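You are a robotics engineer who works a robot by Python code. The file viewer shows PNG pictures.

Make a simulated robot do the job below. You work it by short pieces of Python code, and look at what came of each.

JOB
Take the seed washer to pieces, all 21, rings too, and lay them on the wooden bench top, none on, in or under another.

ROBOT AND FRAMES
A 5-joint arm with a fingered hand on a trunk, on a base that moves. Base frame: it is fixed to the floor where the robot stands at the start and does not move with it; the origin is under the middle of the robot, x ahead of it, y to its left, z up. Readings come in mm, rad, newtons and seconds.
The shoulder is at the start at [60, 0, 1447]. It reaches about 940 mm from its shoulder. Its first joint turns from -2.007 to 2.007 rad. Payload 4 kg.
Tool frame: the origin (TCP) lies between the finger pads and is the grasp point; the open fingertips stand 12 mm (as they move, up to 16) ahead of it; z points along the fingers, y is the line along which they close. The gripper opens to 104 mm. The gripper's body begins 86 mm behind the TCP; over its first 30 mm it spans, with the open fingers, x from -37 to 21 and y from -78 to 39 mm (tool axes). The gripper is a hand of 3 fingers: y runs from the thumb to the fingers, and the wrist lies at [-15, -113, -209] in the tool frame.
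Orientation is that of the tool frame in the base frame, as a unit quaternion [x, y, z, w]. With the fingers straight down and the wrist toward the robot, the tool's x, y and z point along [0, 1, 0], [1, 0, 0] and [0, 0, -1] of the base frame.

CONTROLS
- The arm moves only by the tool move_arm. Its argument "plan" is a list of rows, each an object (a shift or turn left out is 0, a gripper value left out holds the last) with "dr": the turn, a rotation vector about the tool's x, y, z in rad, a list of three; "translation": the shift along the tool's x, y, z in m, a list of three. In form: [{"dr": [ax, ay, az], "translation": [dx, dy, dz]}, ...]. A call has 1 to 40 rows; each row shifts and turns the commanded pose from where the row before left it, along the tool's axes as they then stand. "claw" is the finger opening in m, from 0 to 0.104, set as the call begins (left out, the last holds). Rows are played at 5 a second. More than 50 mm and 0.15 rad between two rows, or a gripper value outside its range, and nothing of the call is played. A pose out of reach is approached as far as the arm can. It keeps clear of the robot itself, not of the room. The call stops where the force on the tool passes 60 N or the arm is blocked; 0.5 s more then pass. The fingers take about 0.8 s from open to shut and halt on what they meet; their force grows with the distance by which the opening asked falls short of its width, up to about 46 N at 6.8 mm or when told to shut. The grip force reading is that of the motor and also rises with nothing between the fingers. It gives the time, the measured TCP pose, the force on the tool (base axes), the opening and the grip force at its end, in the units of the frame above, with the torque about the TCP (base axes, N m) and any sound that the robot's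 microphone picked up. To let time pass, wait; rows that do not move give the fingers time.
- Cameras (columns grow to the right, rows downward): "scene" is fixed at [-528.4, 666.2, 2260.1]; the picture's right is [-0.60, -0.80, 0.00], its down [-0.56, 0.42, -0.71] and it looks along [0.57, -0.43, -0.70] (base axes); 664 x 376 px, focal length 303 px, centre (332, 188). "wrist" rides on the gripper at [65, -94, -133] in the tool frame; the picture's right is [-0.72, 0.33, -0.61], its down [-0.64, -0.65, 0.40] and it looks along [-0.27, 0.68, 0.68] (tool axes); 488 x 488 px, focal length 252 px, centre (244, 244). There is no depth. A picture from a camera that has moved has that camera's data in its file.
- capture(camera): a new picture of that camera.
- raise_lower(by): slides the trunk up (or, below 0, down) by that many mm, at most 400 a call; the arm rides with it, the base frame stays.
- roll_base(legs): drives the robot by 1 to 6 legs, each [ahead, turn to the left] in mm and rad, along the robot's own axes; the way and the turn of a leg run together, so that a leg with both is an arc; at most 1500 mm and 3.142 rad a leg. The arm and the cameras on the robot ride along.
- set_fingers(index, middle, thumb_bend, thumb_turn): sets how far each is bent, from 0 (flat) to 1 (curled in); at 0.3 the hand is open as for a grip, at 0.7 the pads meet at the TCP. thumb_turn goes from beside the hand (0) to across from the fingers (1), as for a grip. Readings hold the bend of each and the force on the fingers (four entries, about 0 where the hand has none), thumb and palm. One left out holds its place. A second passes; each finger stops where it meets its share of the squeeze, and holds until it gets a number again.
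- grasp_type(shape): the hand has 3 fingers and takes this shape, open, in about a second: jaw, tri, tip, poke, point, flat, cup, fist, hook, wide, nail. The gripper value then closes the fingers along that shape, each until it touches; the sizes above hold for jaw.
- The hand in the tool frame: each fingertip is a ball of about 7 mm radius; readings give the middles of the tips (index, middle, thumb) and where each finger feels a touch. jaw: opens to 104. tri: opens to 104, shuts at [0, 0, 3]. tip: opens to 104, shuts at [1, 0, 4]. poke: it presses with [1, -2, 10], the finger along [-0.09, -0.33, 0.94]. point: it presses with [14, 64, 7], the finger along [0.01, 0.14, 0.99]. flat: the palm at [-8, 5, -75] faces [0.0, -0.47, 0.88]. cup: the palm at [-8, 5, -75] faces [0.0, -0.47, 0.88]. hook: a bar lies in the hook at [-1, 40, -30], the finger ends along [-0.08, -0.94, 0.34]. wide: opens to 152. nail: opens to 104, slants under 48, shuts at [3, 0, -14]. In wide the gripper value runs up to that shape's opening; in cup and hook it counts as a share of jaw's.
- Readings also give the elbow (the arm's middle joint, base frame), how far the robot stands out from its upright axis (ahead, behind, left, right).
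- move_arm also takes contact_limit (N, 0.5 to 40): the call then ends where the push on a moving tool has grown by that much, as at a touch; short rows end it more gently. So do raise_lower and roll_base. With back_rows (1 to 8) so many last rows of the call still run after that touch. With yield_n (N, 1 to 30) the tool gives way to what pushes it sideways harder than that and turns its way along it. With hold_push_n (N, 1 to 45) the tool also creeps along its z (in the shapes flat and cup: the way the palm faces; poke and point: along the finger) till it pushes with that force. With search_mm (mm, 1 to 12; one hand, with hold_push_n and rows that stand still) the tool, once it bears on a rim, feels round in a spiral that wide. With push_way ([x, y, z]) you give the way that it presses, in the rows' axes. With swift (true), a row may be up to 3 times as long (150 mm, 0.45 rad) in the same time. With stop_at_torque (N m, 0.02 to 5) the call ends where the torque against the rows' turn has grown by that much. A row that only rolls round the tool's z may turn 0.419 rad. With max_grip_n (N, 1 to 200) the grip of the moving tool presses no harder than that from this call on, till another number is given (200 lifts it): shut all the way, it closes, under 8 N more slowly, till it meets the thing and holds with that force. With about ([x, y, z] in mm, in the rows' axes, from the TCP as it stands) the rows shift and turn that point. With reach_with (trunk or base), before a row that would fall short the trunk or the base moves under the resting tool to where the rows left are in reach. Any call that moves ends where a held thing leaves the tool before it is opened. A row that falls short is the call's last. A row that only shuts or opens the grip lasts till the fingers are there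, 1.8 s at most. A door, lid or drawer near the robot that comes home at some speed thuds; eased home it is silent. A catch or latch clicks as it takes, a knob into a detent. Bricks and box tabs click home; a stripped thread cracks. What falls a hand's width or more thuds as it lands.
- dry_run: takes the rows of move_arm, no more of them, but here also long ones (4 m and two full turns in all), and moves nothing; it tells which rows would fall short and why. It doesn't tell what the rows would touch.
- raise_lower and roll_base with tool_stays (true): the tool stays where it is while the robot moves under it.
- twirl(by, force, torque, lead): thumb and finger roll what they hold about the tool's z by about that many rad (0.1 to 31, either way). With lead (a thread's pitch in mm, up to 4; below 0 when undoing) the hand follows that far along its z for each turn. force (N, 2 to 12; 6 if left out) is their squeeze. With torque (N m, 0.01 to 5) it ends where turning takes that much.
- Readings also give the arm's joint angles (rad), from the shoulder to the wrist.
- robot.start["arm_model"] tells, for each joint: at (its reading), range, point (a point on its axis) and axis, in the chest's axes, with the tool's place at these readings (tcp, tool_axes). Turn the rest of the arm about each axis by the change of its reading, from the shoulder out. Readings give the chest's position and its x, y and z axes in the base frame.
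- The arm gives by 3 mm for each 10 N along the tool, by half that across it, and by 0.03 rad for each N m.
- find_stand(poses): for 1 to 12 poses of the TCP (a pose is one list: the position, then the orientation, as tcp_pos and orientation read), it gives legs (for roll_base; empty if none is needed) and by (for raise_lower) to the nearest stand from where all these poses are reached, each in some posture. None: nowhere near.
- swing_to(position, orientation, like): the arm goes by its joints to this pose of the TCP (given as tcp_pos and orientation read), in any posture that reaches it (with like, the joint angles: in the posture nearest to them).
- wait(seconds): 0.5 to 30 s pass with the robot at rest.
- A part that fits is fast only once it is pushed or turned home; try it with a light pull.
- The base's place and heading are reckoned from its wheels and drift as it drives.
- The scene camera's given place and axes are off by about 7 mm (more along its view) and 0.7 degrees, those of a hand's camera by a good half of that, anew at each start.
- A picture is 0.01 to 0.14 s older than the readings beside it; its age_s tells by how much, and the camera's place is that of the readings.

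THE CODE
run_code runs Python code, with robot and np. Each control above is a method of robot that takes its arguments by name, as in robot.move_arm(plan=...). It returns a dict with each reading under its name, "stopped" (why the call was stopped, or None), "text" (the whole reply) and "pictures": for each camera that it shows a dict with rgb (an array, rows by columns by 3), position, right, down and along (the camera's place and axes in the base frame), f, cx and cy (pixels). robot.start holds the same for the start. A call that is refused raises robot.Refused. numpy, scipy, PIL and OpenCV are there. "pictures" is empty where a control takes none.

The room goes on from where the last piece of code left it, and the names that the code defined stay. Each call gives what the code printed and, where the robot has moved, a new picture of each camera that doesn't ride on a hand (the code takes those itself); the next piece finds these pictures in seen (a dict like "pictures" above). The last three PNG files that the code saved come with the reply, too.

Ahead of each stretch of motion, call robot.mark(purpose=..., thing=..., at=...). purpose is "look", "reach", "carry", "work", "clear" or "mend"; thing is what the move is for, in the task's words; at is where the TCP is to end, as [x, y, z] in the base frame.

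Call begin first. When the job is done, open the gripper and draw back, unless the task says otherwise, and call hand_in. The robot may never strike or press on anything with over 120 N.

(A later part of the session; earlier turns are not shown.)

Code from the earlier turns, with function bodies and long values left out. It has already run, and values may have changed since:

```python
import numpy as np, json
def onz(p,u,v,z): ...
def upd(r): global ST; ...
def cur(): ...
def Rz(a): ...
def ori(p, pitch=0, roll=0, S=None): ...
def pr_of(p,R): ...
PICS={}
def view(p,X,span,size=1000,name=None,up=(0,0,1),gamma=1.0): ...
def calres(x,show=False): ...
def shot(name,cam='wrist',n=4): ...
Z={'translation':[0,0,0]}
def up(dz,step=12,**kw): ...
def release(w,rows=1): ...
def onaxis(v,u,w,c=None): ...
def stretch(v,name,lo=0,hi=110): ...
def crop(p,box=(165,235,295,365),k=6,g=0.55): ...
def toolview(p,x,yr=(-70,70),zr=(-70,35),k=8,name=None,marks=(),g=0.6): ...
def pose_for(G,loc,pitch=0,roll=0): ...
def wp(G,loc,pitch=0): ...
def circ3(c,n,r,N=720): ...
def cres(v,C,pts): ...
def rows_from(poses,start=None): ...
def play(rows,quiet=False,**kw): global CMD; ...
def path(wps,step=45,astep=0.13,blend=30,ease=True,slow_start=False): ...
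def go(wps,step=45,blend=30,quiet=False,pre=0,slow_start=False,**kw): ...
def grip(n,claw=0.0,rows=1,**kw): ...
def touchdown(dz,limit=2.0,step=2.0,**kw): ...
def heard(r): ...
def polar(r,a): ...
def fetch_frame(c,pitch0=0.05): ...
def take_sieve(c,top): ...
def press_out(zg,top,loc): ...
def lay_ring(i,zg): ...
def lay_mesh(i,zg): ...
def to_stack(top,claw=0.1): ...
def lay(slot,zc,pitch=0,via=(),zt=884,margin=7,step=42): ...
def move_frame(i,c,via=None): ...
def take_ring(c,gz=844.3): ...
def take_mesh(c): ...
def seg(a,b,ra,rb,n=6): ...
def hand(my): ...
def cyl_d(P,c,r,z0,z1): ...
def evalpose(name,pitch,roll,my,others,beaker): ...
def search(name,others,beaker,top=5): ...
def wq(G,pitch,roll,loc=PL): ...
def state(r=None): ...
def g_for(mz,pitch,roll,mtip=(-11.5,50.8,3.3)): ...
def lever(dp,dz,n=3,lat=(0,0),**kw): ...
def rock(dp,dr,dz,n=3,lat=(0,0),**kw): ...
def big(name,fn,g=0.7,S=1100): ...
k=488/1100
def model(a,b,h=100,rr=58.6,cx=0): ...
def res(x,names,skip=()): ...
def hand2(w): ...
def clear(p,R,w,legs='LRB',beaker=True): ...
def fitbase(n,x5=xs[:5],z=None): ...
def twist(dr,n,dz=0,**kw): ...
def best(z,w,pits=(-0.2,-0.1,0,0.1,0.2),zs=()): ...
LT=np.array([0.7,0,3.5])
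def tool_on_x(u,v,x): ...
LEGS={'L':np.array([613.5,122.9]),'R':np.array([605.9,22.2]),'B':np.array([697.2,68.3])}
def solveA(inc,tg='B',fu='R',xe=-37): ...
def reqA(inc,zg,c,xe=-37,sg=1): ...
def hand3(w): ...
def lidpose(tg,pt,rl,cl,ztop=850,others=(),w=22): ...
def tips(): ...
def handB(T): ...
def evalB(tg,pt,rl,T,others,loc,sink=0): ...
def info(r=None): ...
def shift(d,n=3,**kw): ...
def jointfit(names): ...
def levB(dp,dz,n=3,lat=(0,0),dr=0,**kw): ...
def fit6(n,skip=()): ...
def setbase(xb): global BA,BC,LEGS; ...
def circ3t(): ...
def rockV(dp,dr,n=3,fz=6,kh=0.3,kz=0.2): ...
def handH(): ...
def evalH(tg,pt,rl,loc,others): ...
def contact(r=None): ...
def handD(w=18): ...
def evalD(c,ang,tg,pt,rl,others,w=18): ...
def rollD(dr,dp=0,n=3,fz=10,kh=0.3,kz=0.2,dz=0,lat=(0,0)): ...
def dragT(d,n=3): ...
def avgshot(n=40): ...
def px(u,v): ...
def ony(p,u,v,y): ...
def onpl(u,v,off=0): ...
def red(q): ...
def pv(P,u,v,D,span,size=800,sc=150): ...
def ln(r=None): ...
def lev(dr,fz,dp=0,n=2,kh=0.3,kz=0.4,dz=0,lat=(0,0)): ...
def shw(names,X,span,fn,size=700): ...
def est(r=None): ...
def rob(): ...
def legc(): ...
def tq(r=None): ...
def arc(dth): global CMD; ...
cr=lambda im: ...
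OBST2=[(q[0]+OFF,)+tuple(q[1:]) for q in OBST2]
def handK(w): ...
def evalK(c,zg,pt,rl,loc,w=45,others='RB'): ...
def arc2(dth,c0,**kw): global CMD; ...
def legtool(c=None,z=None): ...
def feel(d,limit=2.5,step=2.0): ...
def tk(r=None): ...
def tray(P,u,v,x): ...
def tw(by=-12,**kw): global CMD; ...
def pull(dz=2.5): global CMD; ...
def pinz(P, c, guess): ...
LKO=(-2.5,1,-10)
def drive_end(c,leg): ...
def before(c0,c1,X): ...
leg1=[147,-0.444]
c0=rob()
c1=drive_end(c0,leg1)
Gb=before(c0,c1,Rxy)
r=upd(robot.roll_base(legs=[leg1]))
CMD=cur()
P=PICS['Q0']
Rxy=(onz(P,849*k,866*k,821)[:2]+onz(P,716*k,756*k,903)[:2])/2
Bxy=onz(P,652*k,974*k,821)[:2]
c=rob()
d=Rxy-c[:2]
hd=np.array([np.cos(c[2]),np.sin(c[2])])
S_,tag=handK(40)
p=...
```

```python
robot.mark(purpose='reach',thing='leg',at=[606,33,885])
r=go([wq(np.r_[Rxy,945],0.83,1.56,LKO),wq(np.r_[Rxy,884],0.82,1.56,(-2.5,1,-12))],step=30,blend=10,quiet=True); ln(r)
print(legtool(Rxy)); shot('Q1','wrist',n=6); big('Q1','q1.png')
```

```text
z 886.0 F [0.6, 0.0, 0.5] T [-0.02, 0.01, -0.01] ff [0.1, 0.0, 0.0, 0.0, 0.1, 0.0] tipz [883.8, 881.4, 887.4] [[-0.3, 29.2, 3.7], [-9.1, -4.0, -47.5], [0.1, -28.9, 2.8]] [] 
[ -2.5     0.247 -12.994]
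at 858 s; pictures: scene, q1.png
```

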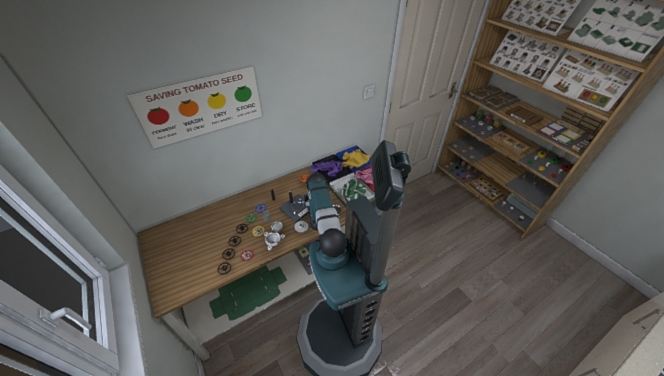

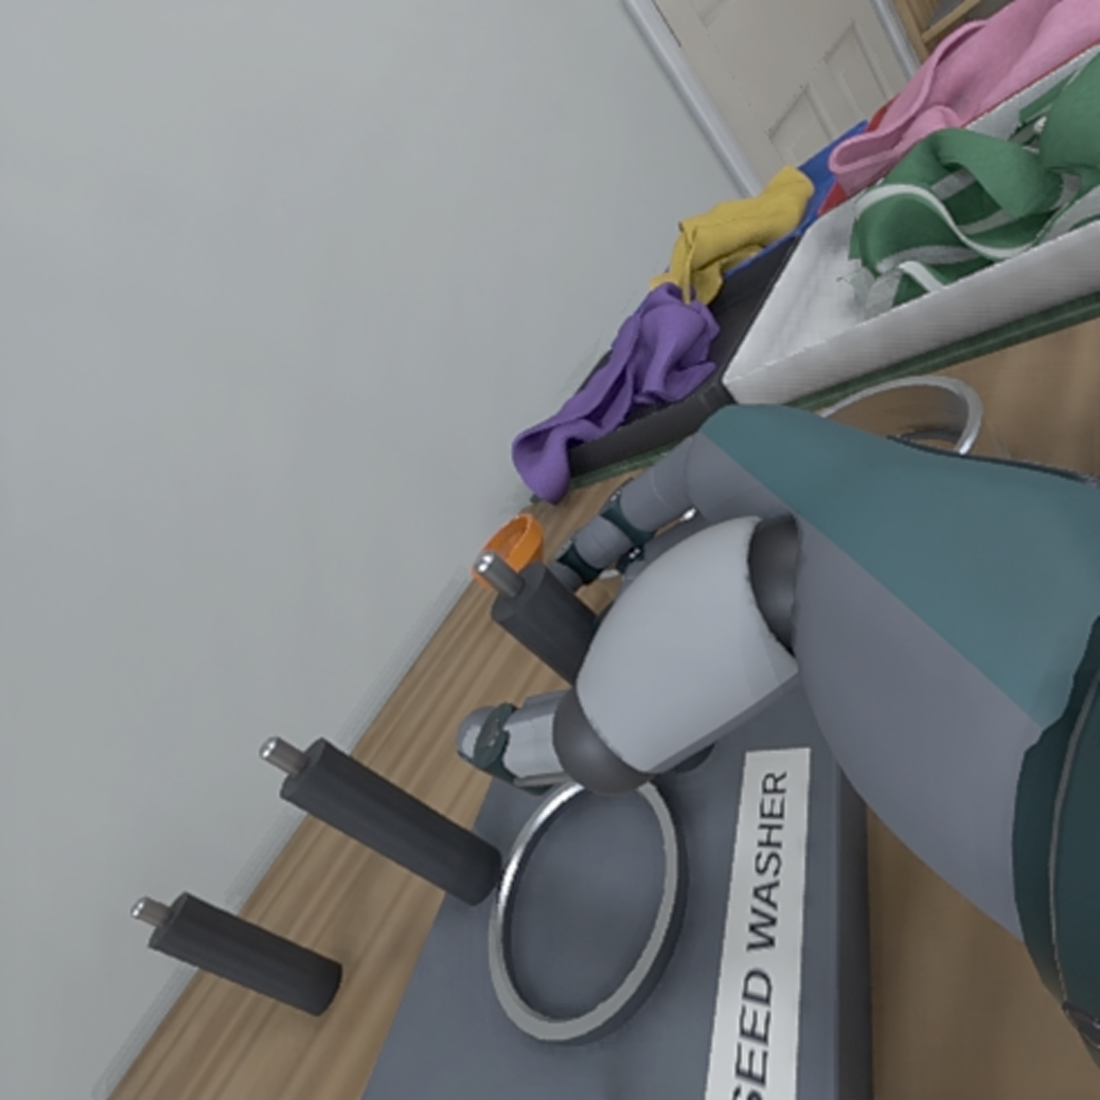

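```python
robot.mark(purpose='work',thing='leg, unscrewed',at=[611,35,886])
p,R=cur(); CMD=(p,R); w=R@np.array([0,-0.7,3.5]); w[2]=0
r=play(rows_from([(p+w,ori(p+w,*pr_of(p,R)))])+[Z]*3,claw=0,max_grip_n=200,quiet=True); r=upd(robot.wait(seconds=0.6)); tk(r)
r=upd(robot.set_fingers(middle=0.86)); tk(r)
```

```text
yaw 0.267 leg [594.5  31.4 885.3] F [ 1.7 -3.3  0.9] Tleg [-0.03  0.02  0.08] ff [16.6, 8.5, 0.0, 0.0, 17.2, 0.0] [0.69, 0.94, 0.72, 1.0] [[0.9, 15.7, -9.5], [-8.5, 5.5, -25.0], [0.7, -3.3, -9.3]] [] 
yaw 0.265 leg [594.1  31.3 885. ] F [3.6 8.7 1.7] Tleg [-0.08  0.4  -0.13] ff [44.7, 37.9, 0.1, 0.1, 44.8, 0.0] [0.7, 0.93, 0.72, 1.0] [[2.5, 14.3, -7.3], [-8.7, 8.2, -25.3], [1.5, -0.9, -8.7]] []
at 861 s; pictures: scene
```

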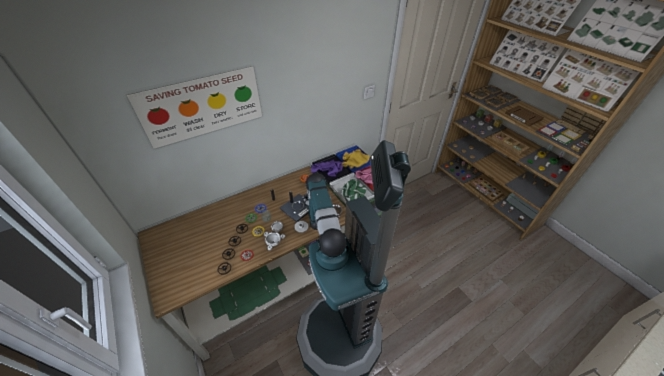

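```python
LCK=np.array([-2.5,6.,-15.])
PICS['Q2']=avgshot(6)
for dth in (0.2,0.22):
    p,R=cur(); r=arc2(dth,(p+R@LCK)[:2]); tk(r)
    if r['stopped']: break
PICS['Q3']=avgshot(6); big('Q3','q3.png')
```

```text
ahead -8 rob [-0.6   54.6    1.536] None
yaw 0.463 leg [597.   28.1 883. ] F [-1.7  2.5  2.2] Tleg [-0.22  0.44 -0.19] ff [43.5, 42.9, 0.0, 0.0, 42.3, 0.0] [0.7, 0.92, 0.73, 1.0] [[1.7, 14.8, -6.8], [-9.5, 7.8, -25.4], [1.5, -0.4, -9.7]] [] 
ahead -6 rob [ 14.1  -73.1    1.76] None
yaw 0.687 leg [597.4  27.5 883.2] F [-4.5 -0.8  2.1] Tleg [-0.31  0.3  -0.03] ff [44.8, 45.8, 0.0, 0.0, 41.9, 0.0] [0.7, 0.92, 0.73, 1.0] [[1.0, 15.2, -6.5], [-9.2, 8.9, -23.9], [0.7, 0.4, -8.2]] []
at 864 s; pictures: scene, q3.png
```

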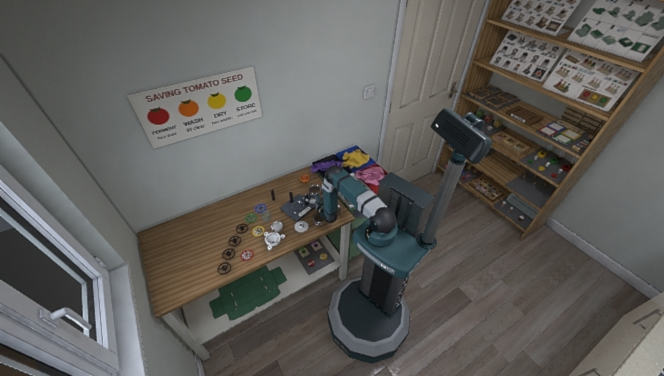

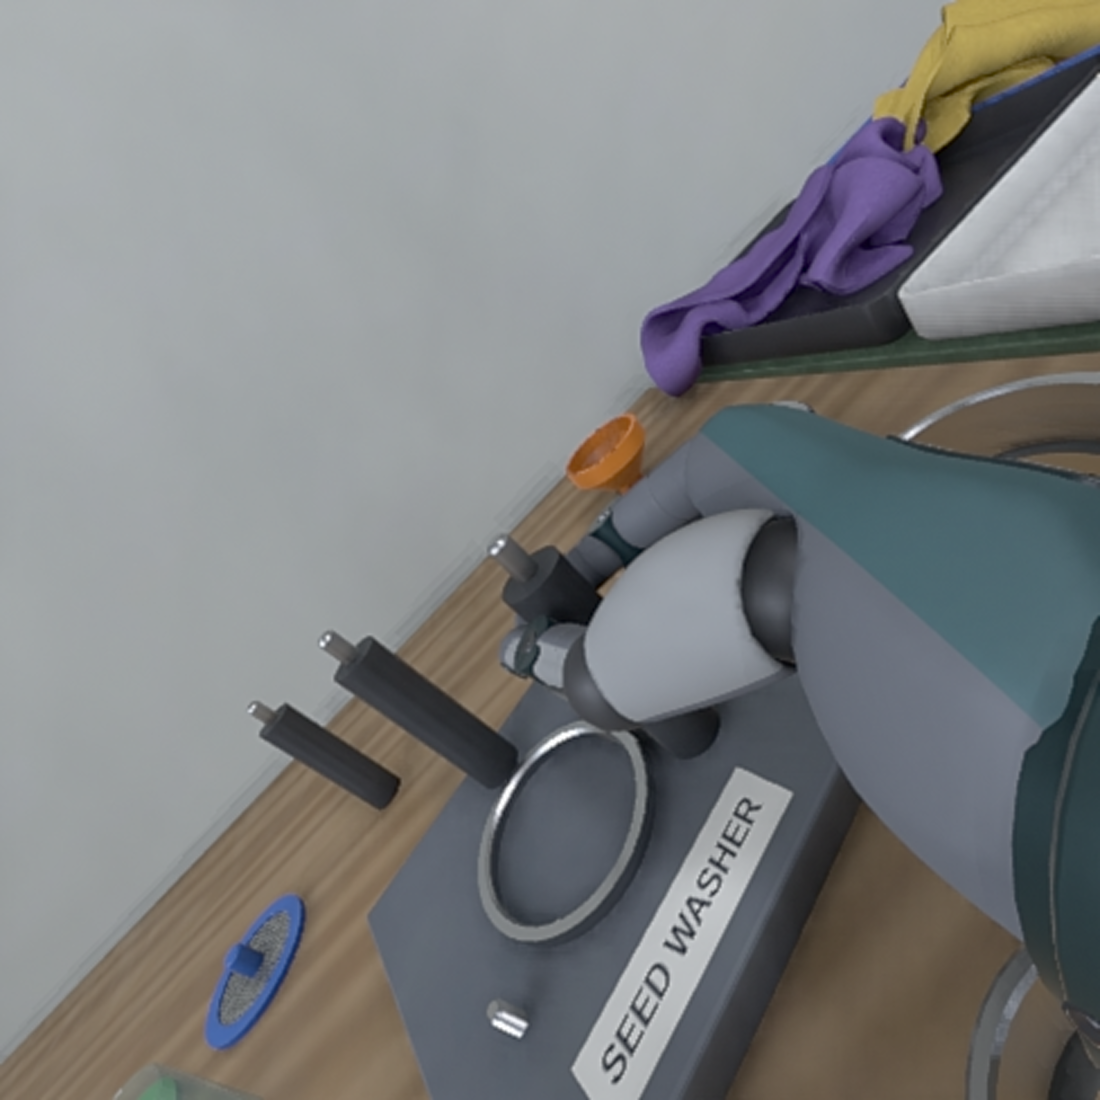

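```python
p,R=cur(); CMD=(p,R); Rxy=(p+R@LCK)[:2]; print(Rxy)
robot.mark(purpose='reach',thing='leg',at=[Rxy[0],Rxy[1],940])
r=play([Z]*3,claw=0.04,quiet=True); ln(r)
CMD=cur(); p,R=CMD; b=p-5*np.r_[R[:2,2],0]
r=go([[b[0],b[1],890,0.82,1.56],[b[0],b[1],942,0.8,1.5],[Rxy[0]+3,Rxy[1]+2,956,0.35,0.65],wq([Rxy[0],Rxy[1],936],0,0,LT)],blend=25,slow_start=True)
shot('Q4','wrist',n=8); big('Q4','q4.png')
```

```text
[597.432  27.52 ]
z 885.1 F [-1.44, -4.11, -0.17] T [0.0, 0.03, 0.02] ff [0.1, 5.3, 0.0, 0.0, 0.1, 0.0] tipz [883.3, 882.7, 886.6] [[0.2, 27.0, 4.3], [-8.4, -4.8, -47.7], [0.3, -28.2, 2.7]] [] 
{'time_s': 869.8, 'stopped': None, 'tcp_pos': [601.4, 25.9, 937.2], 'contact_force': [-0.9, 0.5, 0.3], 'ft_torque': [0.02, -0.03, -0.01], 'gripper_width': 41.7, 'grip_force': 0.0, 'finger forces': [0.0, 0.1, 0.0, 0.1, 0.0, 0.0]}
   err [ 3.937 -0.921 -2.3  ] tips [[0.2, 27.0, 4.3], [-9.1, -4.6, -46.7], [0.3, -28.2, 2.7]] touch None
at 870 s; pictures: scene, q4.png
```

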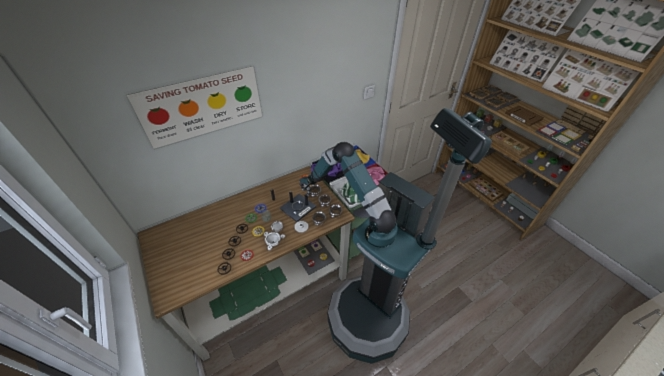

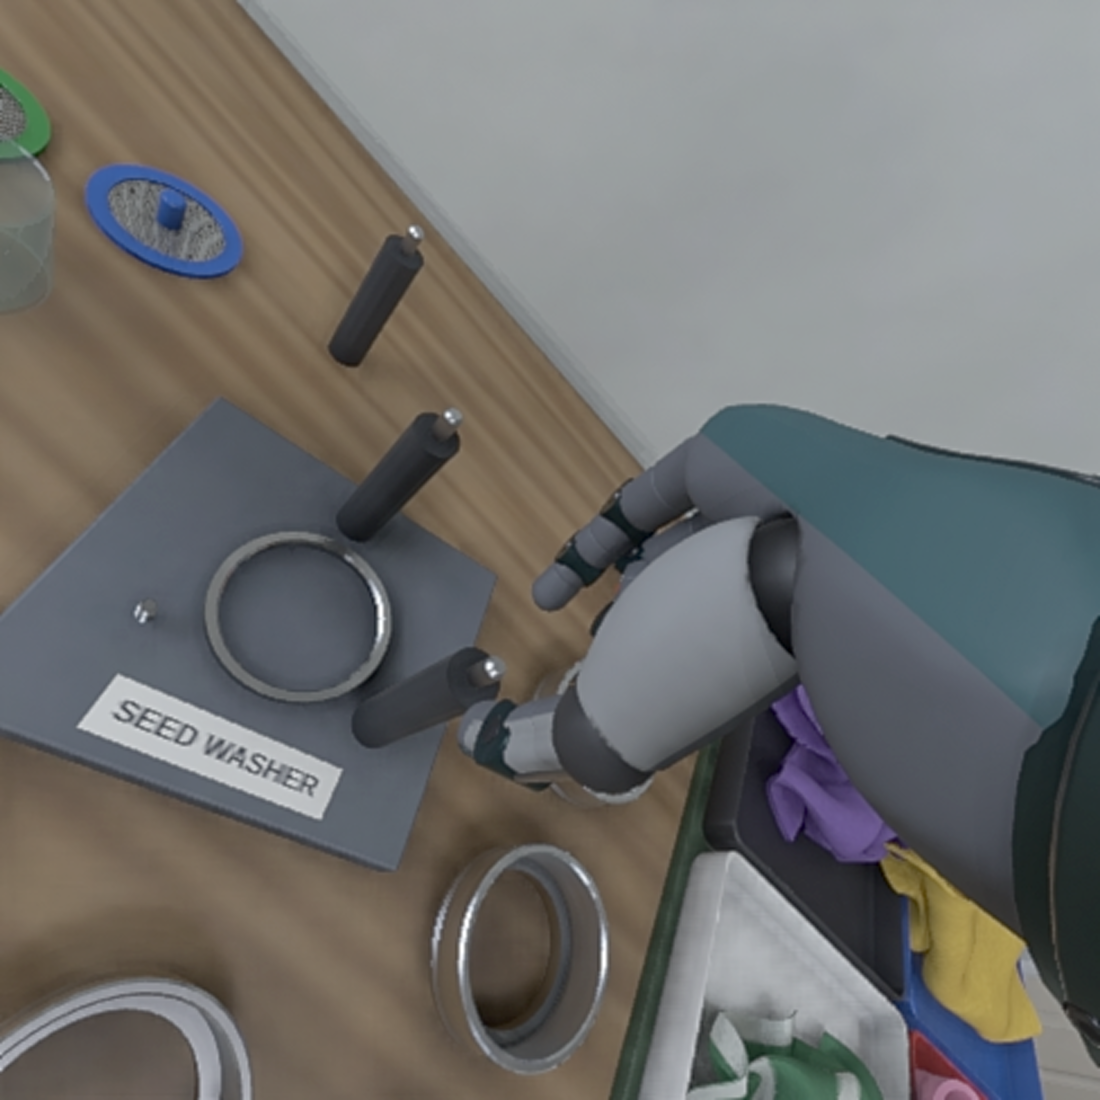

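```python
P=PICS['Q4']; cR=onz(P,495*k,666*k,918.5)[:2]; print(cR,'B',onz(P,453*k,415*k,918.5),'L',onz(P,415*k,232*k,897.5))
G=np.r_[cR+[-0.5,-0.2],893]
robot.mark(purpose='reach',thing='leg',at=G.tolist())
CMD=cur()
r=go([wq([G[0],G[1],924],0,0,(0.2,0,3.7)),wq(G,0,0,(0.2,0,3.7))],step=16,blend=6,claw=0.032,max_grip_n=10,quiet=True); info(r)
PICS['A0']=avgshot(8); z0=pinz(PICS['A0'],cR-[1,0],918); print(z0)
robot.mark(purpose='work',thing='leg, unscrewed',at=G.tolist())
r=tw(-12,force=10)
PICS['A1']=avgshot(8); print(pinz(PICS['A1'],cR-[1,0],919)); shw(['A0','A1'],np.r_[cR,868],135,'q5.png',700)
```

```text
[599.204  25.327] B [674.02   92.452 918.5  ] L [778.141 171.655 897.5  ]
pinch [597.3  25.7 895. ] pr [-0.004 -0.003] F [-0.2, 0.5, -0.3] T [0.0, -0.01, -0.01] ff [0.0, 0.0, 0.0, 0.0, 0.1, 0.0] [] 
    tips [[620.2, 25.7, 894.8], [593.3, 15.8, 945.2], [573.8, 23.8, 896.4]] [[-0.3, 22.9, 3.6], [-9.1, -4.6, -46.7], [-0.2, -23.5, 2.2]] [0.56, 0.93, 0.59, 1.0]
917.0
['time_s: 898.2', 'tcp_pos: [597.5, 25.1, 898.7]', 'contact_force: [0.4, 0.3, -0.7]', 'mean force: [1.32, -0.28, 0.02]', 'ft_torque: [0.0, -0.01, -0.01]', 'gripper_width: 20.7', 'grip_force: 0.1', 'bend: [0.6, 0.96, 0.65, 1.0]', 'finger forces: [0.0, 0.0, 0.0, 0.0, 0.1, 0.0]', 'fingertips: [[5.6, 19.5, 4.5], [-8.6, -2.6, -51.9], [-6.3, -17.5, 3.1]]', 'fingers rolled: -8.186', 'strokes: 12']
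919.0
at 898 s; pictures: scene, q5.png
```

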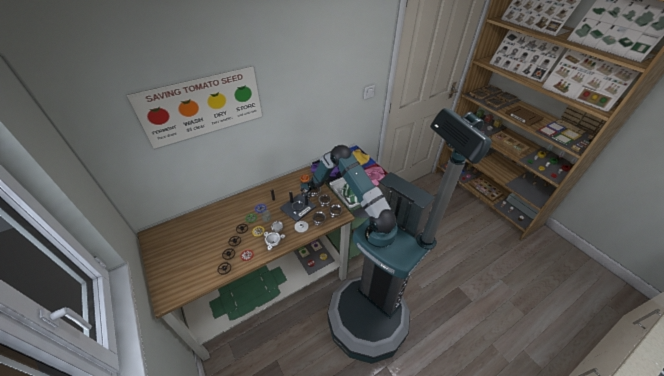

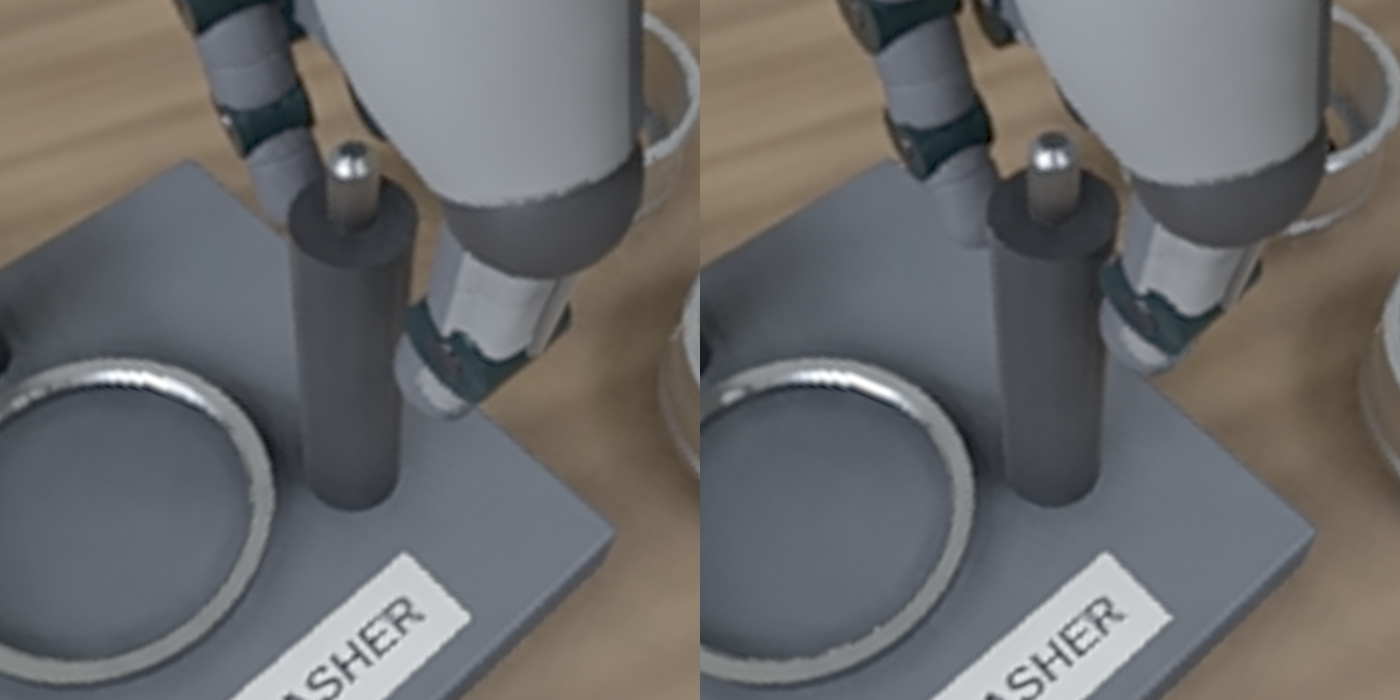

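```python
r=tw(-8.4,force=10)
PICS['A2']=avgshot(8); print(pinz(PICS['A2'],cR-[1,0],920))
CMD=cur(); r=grip(9,rows=2); CMD=cur(); zg=CMD[0][2]; r=pull(2.5)
```

```text
['time_s: 924.6', 'tcp_pos: [597.5, 25.1, 898.7]', 'contact_force: [0.3, 0.0, 0.3]', 'mean force: [0.95, -0.01, 0.0]', 'ft_torque: [-0.03, 0.02, -0.02]', 'gripper_width: 21.9', 'grip_force: 0.2', 'bend: [0.6, 0.95, 0.65, 1.0]', 'finger forces: [0.1, 0.0, 0.0, 0.0, 0.0, 0.0]', 'fingertips: [[5.8, 20.3, 3.8], [-7.8, -3.3, -50.0], [-6.1, -16.9, 2.8]]', 'fingers rolled: -8.046', 'strokes: 12']
920.8
{'time_s': 925.9, 'stopped': None, 'tcp_pos': [597.5, 25.2, 898.6], 'contact_force': [-0.7, -0.6, 0.1], 'ft_torque': [0.0, 0.01, -0.04], 'gripper_width': 18.0, 'grip_force': 9.2, 'finger forces': [8.2, 0.0, 0.1, 0.0, 8.4, 0.0]}
   tips [[-0.4, 17.5, 3.6], [-9.5, -4.6, -52.9], [0.4, -15.2, 2.7]] touch [[0.7, 12.5, 4.0], None, [1.5, -8.9, 2.0]]
pull: F [0.5, -0.3, 0.0] [0.5, -0.3, 0.0] dz 1.2 []
at 927 s; pictures: scene
```

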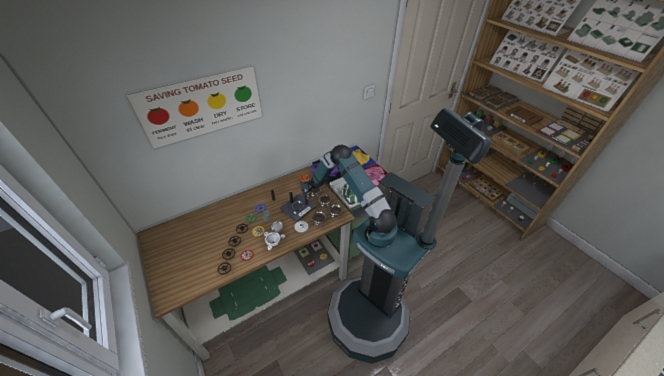

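```python
robot.mark(purpose='carry',thing='leg',at=[776,-3,873])
p,R=CMD
r=play(rows_from([(p+[0,0,d],R) for d in (3,7,12)]),quiet=True,contact_limit=4); ln(r)
assert not r['stopped']
zb=800+(zg-825.0)
r=go([[p[0],p[1],935,0,0],[776,-3,930,0,0],[776,-3,zb+7,0,0]],blend=22,step=34,quiet=True); ln(r)
r=touchdown(12,limit=2,step=1.5,quiet=True); ln(r)
shot('Q6','wrist',n=6); big('Q6','q6.png')
```

```text
z 913.5 F [0.6, 0.2, 0.4] T [-0.01, -0.01, -0.02] ff [8.2, 0.0, 0.0, 0.0, 8.3, 0.1] tipz [909.9, 972.9, 910.8] [[-0.4, 17.5, 3.6], [-9.2, -3.4, -59.4], [0.4, -15.2, 2.7]] [] 
z 881.3 F [1.2, 0.2, -0.2] T [0.01, 0.01, 0.01] ff [8.1, 0.0, 0.1, 0.0, 8.2, 0.0] tipz [877.8, 940.7, 878.5] [[-0.4, 17.5, 3.6], [-9.2, -3.4, -59.4], [0.4, -15.2, 2.7]] [] 
{'time_s': 932.0, 'stopped': "stopped in row 8: the force on the tool changed by as much as was asked; the commanded pose now lies on the row's line, as far along as the tool got", 'tcp_pos': [775.5, -3.6, 873.0], 'contact_force': [0.0, -0.5, 0.8], 'ft_torque': [0.01, -0.03, 0.02], 'gripper_width': 19.1, 'grip_force': 9.2, 'finger forces': [8.8, 0.0, 0.1, 0.1, 8.6, 0.0]}
   err [-0.885 -1.335  4.155] tips [[-0.4, 17.5, 3.6], [-9.2, -3.4, -59.4], [-1.1, -14.2, 1.4]] touch [[0.3, 12.9, 5.1], None, [0.3, -9.3, 1.6]] 
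z 873.0 F [0.0, -0.5, 0.8] T [0.01, -0.03, 0.02] ff [8.8, 0.0, 0.1, 0.1, 8.6, 0.0] tipz [869.5, 932.4, 871.5] [[-0.4, 17.5, 3.6], [-9.2, -3.4, -59.4], [-1.1, -14.2, 1.4]] [] stopped in row 8: the force on the tool changed by as much as was asked; the commanded pose now lies on the row's line, as far along as the tool got
at 932 s; pictures: scene, q6.png
```

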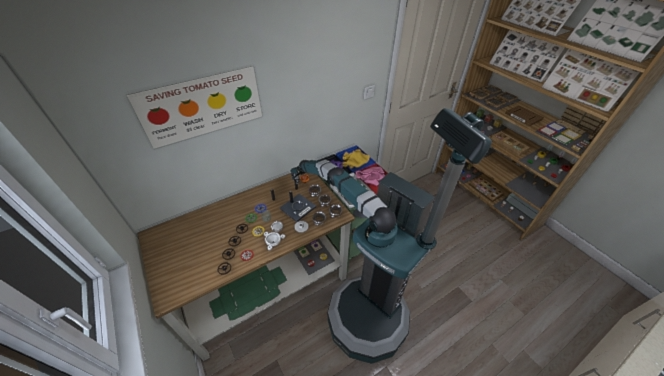

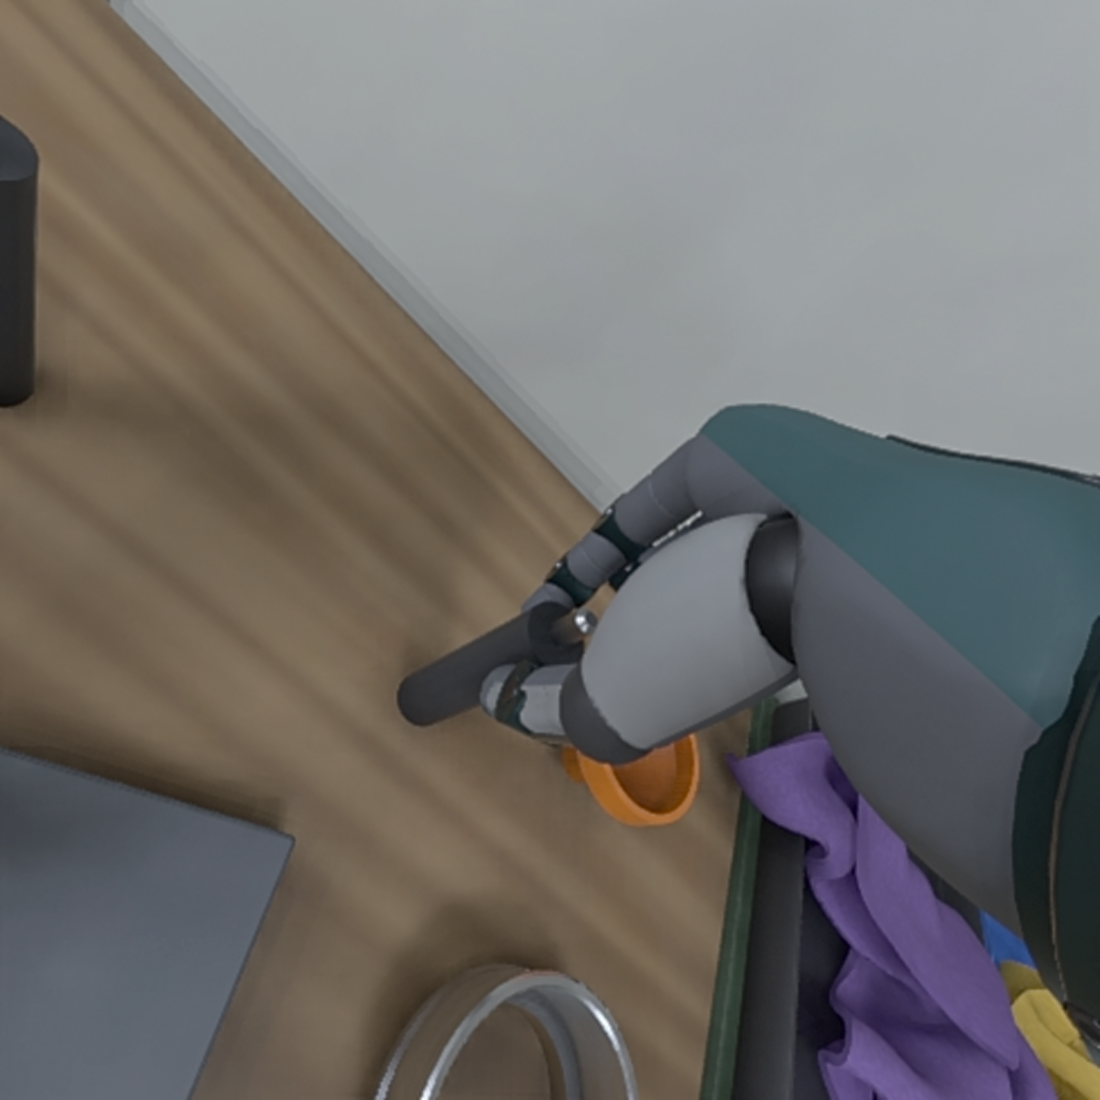

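```python
robot.mark(purpose='clear',thing='leg',at=[774,-3,940])
CMD=cur(); p=CMD[0]
r=play([Z]*2,claw=0.042,quiet=True); r=upd(robot.wait(seconds=0.5)) if r['gripper_width']<30 else r; ln(r)
Bxy=np.array([673.,93.])
leg1=[329,-0.433]; c0=rob(); c1=drive_end(c0,leg1); Gb=before(c0,c1,Bxy); print(c1,Gb)
robot.mark(purpose='reach',thing='leg',at=[681,95,978])
r=go([[p[0]-1,p[1],938,0,0],[745,15,985,0.2,0.4],wq(np.r_[Gb,980],0.8,1.55,LKO)],blend=35,slow_start=True,quiet=True); ln(r)
r=upd(robot.roll_base(legs=[leg1])); CMD=cur(); print(rob(),r['tcp_pos'],r['stopped'])
shot('Q7','wrist',n=6); big('Q7','q7.png')
```

```text
z 873.6 F [0.13, -0.13, 0.3] T [0.0, 0.02, -0.01] ff [0.1, 0.0, 0.1, 0.0, 0.0, 0.1] tipz [869.9, 921.6, 870.6] [[-0.4, 28.1, 3.8], [-8.5, -3.8, -48.0], [0.2, -29.7, 2.9]] [] 
[ 22.909 253.414   1.327] [671.404  54.266]
z 981.1 F [0.6, -0.1, 0.5] T [0.02, 0.01, 0.01] ff [0.0, 0.0, 0.0, 0.0, 0.0, 0.0] tipz [978.7, 978.2, 982.6] [[-0.4, 28.1, 3.8], [-8.5, -3.8, -48.0], [0.2, -29.7, 2.9]] [] 
[ 17.6  260.3    1.32] [683.0, 94.4, 981.8] None
at 940 s; pictures: scene, q7.png
```

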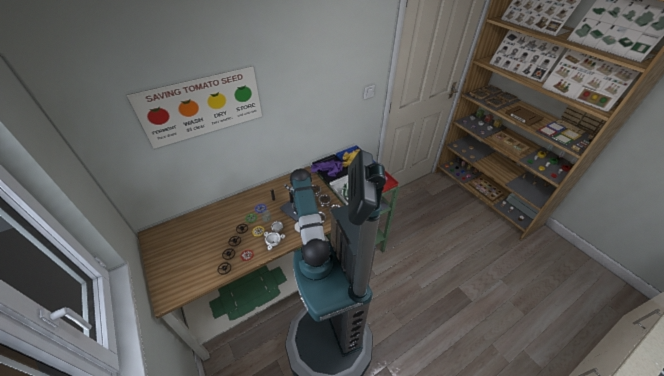

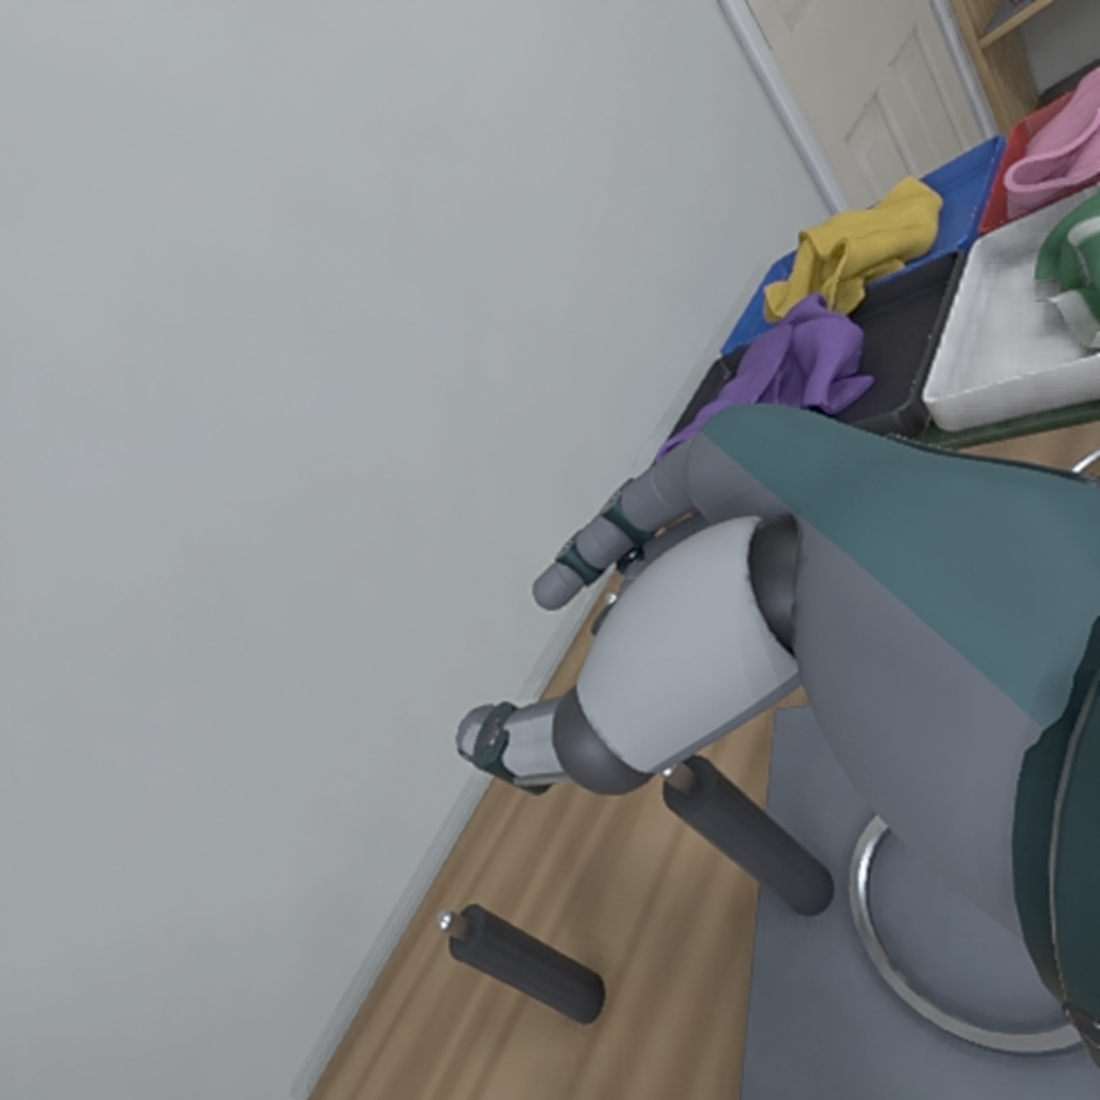

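```python
P=PICS['Q7']; a=onz(P,809*k,890*k,821); b=onz(P,689*k,784*k,903); print(a,b,'L',onz(P,589*k,1000*k,800),'R pin',onz(P,611*k,598*k,897))
Bxy=(a[:2]+b[:2])/2
c=rob(); d=Bxy-c[:2]; hd=np.array([np.cos(c[2]),np.sin(c[2])]); print('ahead',d@hd,'right',d@np.array([hd[1],-hd[0]]))
for pt in (0.76,0.8):
  p,R=pose_for(np.r_[Bxy,884],(-2.5,1,-17),pt,1.56)
  for a in (0,0.2,0.42):
    Pw=np.r_[Bxy,0]+(p-np.r_[Bxy,0]+S_[:,:3]@R.T)@Rz(a).T; rad=S_[:,3]
    print(pt,a,[round(float((cyl_d(Pw,*q)-rad).min())) for q in OBST2],'L',round((cyl_d(Pw,np.array([774,175]),10,800,900)-rad).min()),Pw[-1].round())
```

```text
[670.805 101.052 821.   ] [673.306  99.226 903.   ] L [774.646 178.799 800.   ] R pin [775.198   4.352 897.   ]
ahead 7.2694133891857255 right 673.7292999152937
0.76 0 [107, 116, 172, 68, 68, 153, 106, 88, 46, 31] L 82 [457. 155. 908.]
0.76 0.2 [100, 114, 130, 37, 107, 148, 109, 113, 46, 34] L 88 [450. 111. 908.]
0.76 0.42 [91, 105, 88, 21, 153, 145, 109, 129, 53, 52] L 89 [453.  63. 908.]
0.8 0 [107, 116, 169, 63, 64, 153, 105, 83, 38, 23] L 83 [456. 156. 900.]
0.8 0.2 [99, 114, 127, 30, 104, 148, 108, 110, 38, 25] L 88 [449. 112. 900.]
0.8 0.42 [91, 102, 83, 13, 150, 145, 109, 128, 45, 46] L 89 [452.  63. 900.]
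at 940 s; pictures: none, as the robot has not moved
```

```python
robot.mark(purpose='reach',thing='leg',at=[686,104,885])
r=go([wq(np.r_[Bxy,945],0.79,1.56,(-2.5,0,-10)),wq(np.r_[Bxy,883],0.78,1.57,(-2.5,-1,-12))],step=30,blend=10,quiet=True); ln(r)
lt=legtool(Bxy); print(lt); shot('Q8','wrist',n=6); big('Q8','q8.png')
```

```text
z 882.0 F [-0.1, 0.7, -0.5] T [0.01, 0.01, 0.0] ff [0.0, 0.0, 0.1, 0.1, 0.1, 0.0] tipz [878.9, 879.4, 884.3] [[-0.4, 28.1, 3.8], [-8.5, -3.8, -48.0], [0.2, -29.7, 2.9]] [] 
[ -2.5    -1.544 -13.305]
at 942 s; pictures: scene, q8.png
```

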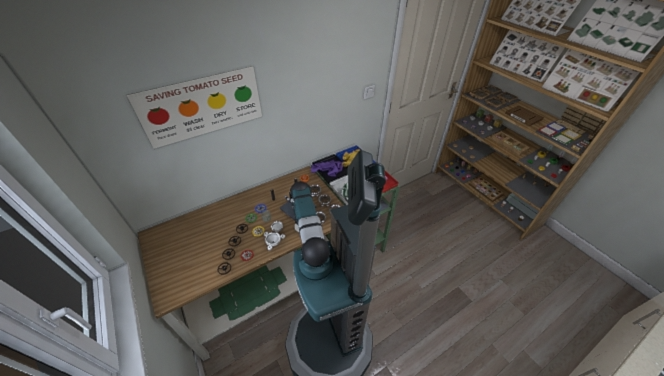

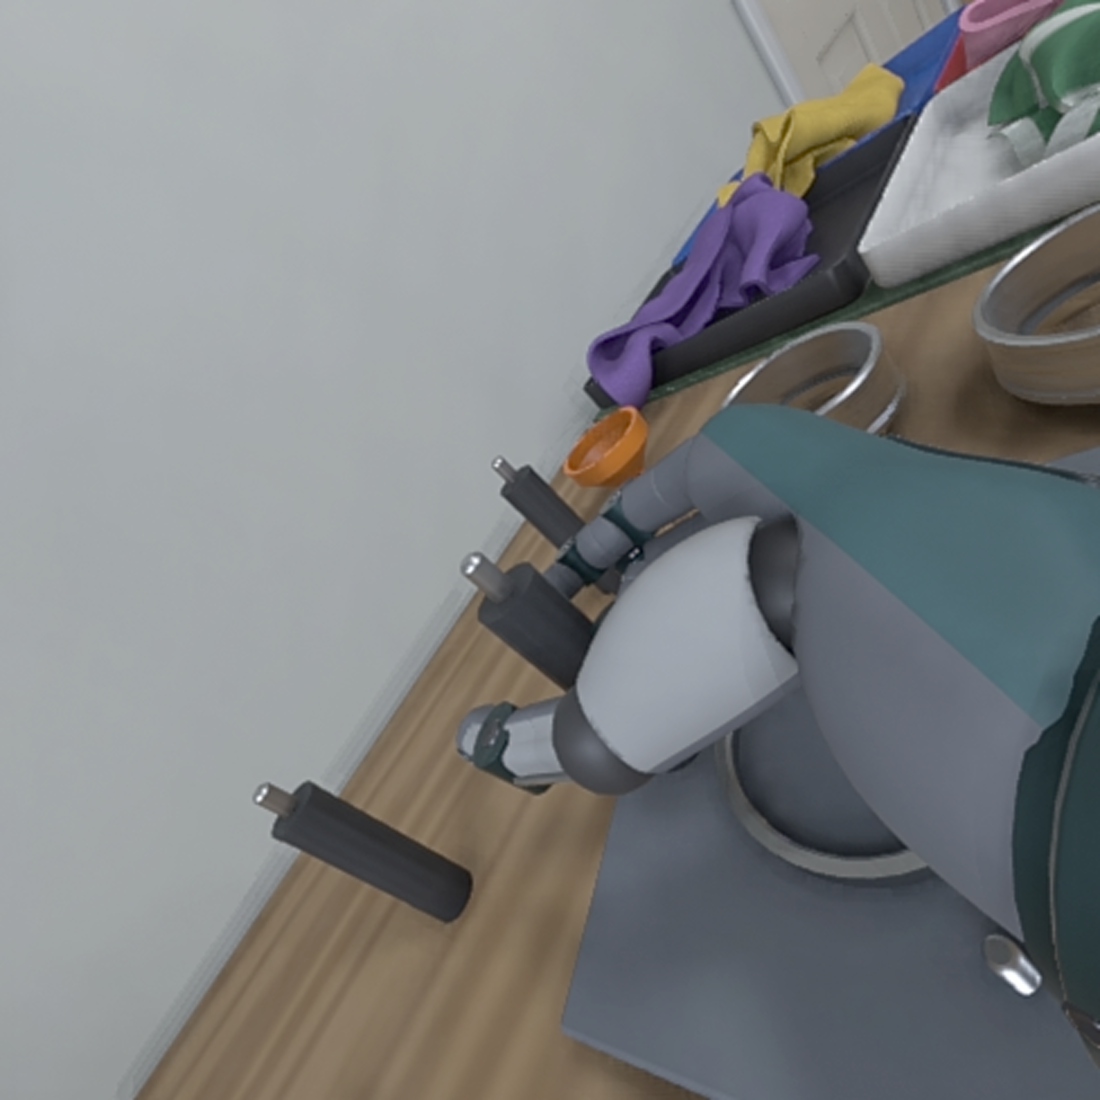

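```python
robot.mark(purpose='work',thing='leg, unscrewed',at=[688,104,882])
p,R=cur(); CMD=(p,R); w=R@np.array([0,0.5,3.5]); w[2]=0
r=play(rows_from([(p+w,ori(p+w,*pr_of(p,R)))])+[Z]*3,claw=0,max_grip_n=200,quiet=True); r=upd(robot.wait(seconds=0.6))
LCK=np.array([-2.5,3.,-16.]); tk(r)
r=upd(robot.set_fingers(middle=0.86)); tk(r)
ff=r['finger forces']; assert ff[0]+ff[1]+ff[4]>100
p,R=cur(); r=arc2(0.41,(p+R@LCK)[:2]); tk(r)
PICS['Q9']=avgshot(6); big('Q9','q9.png')
```

```text
yaw 0.284 leg [672.6  95.7 880.1] F [ 4.7 -1.6  0.2] Tleg [0.02 0.   0.02] ff [16.2, 3.4, 0.0, 0.1, 15.4, 0.1] [0.7, 0.94, 0.68, 1.0] [[2.5, 11.9, -12.1], [-9.9, 2.9, -24.8], [1.1, -8.1, -8.3]] [] 
yaw 0.283 leg [672.6  93.6 881.3] F [ 3.1  7.1 -1.4] Tleg [-0.02  0.45 -0.17] ff [46.6, 34.9, 0.0, 0.0, 44.2, 0.0] [0.71, 0.92, 0.69, 1.0] [[1.5, 11.3, -6.3], [-8.7, 5.2, -25.2], [1.3, -3.7, -7.8]] [] 
ahead 1 rob [ 10.    -27.7     1.739] None
yaw 0.702 leg [671.   92.3 882. ] F [ 3.2  0.7 -1. ] Tleg [-0.17  0.31 -0.01] ff [48.7, 40.5, 0.0, 0.0, 41.4, 0.0] [0.7, 0.91, 0.69, 1.0] [[2.1, 13.2, -6.8], [-9.1, 6.1, -24.8], [1.0, -3.1, -7.6]] []
at 947 s; pictures: scene, q9.png
```

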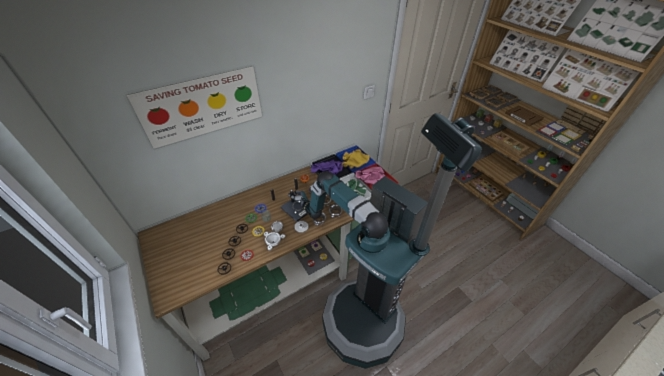

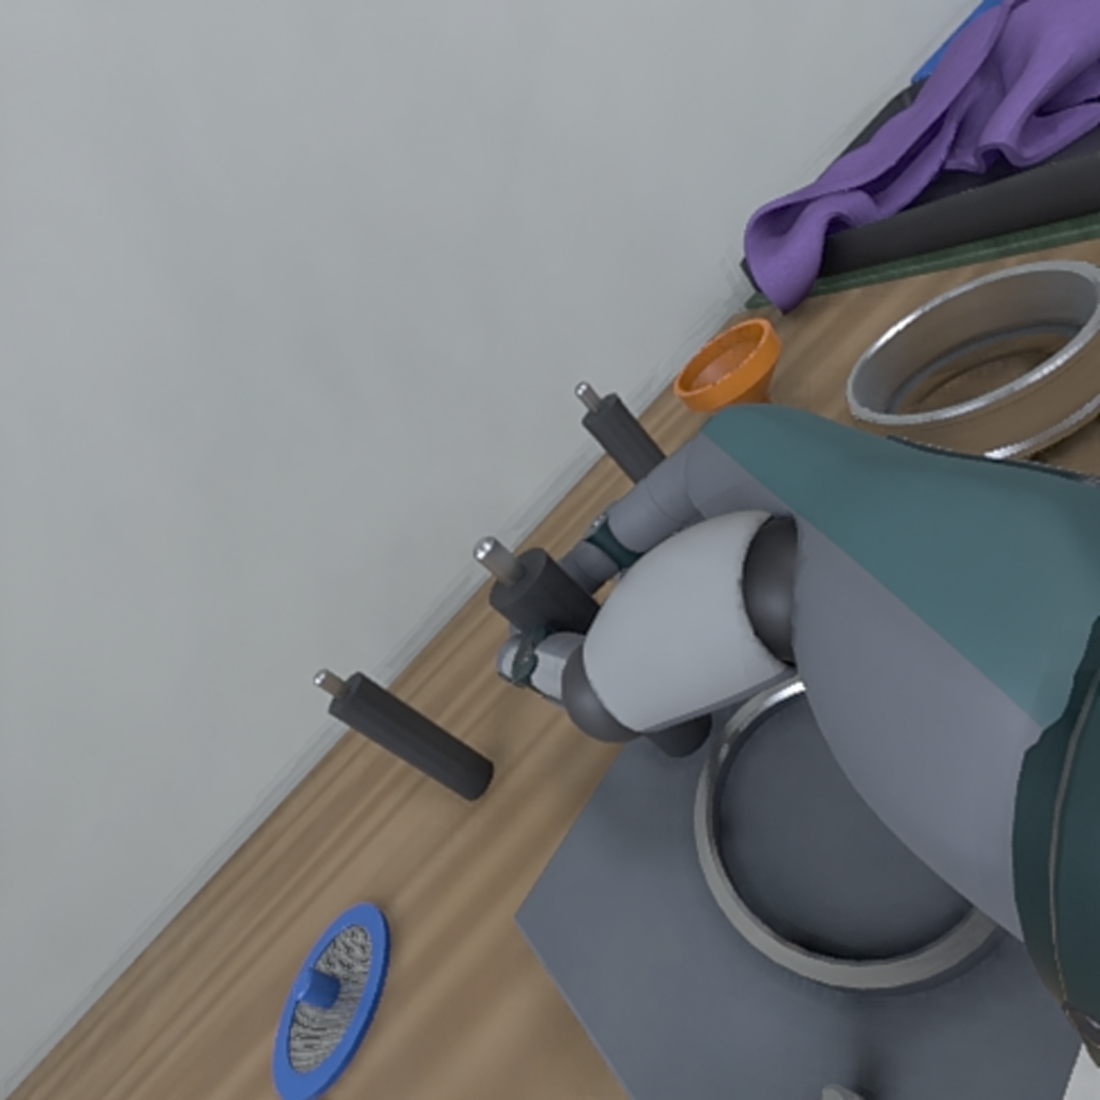

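```python
p,R=cur(); CMD=(p,R); Bxy=(p+R@LCK)[:2]; print(Bxy)
robot.mark(purpose='reach',thing='leg',at=[Bxy[0],Bxy[1],940])
r=play([Z]*3,claw=0.04,quiet=True); ln(r)
CMD=cur(); p,R=CMD; b=p-5*np.r_[R[:2,2],0]
r=go([[b[0],b[1],889,0.78,1.56],[b[0],b[1],942,0.76,1.5],[Bxy[0]+1,Bxy[1]+2,956,0.35,0.65],wq([Bxy[0]-2,Bxy[1],936],0,0,LT)],blend=25,slow_start=True,quiet=True); ln(r)
shot('P0','wrist',n=8); big('P0','p0.png')
```

```text
[670.998  92.315]
z 882.5 F [0.0, -1.27, -0.61] T [-0.03, 0.01, -0.01] ff [0.0, 1.7, 0.1, 0.0, 0.0, 0.1] tipz [879.7, 881.5, 884.6] [[0.2, 27.0, 3.9], [-7.6, -3.7, -48.3], [-0.2, -28.2, 2.0]] [] 
z 938.7 F [-0.4, -0.4, -0.1] T [-0.01, 0.0, 0.01] ff [0.0, 0.0, 0.1, 0.0, 0.0, 0.0] tipz [934.9, 986.2, 936.6] [[0.2, 27.0, 3.9], [-9.4, -3.4, -47.5], [-0.2, -28.2, 2.0]] []
at 953 s; pictures: scene, p0.png
```

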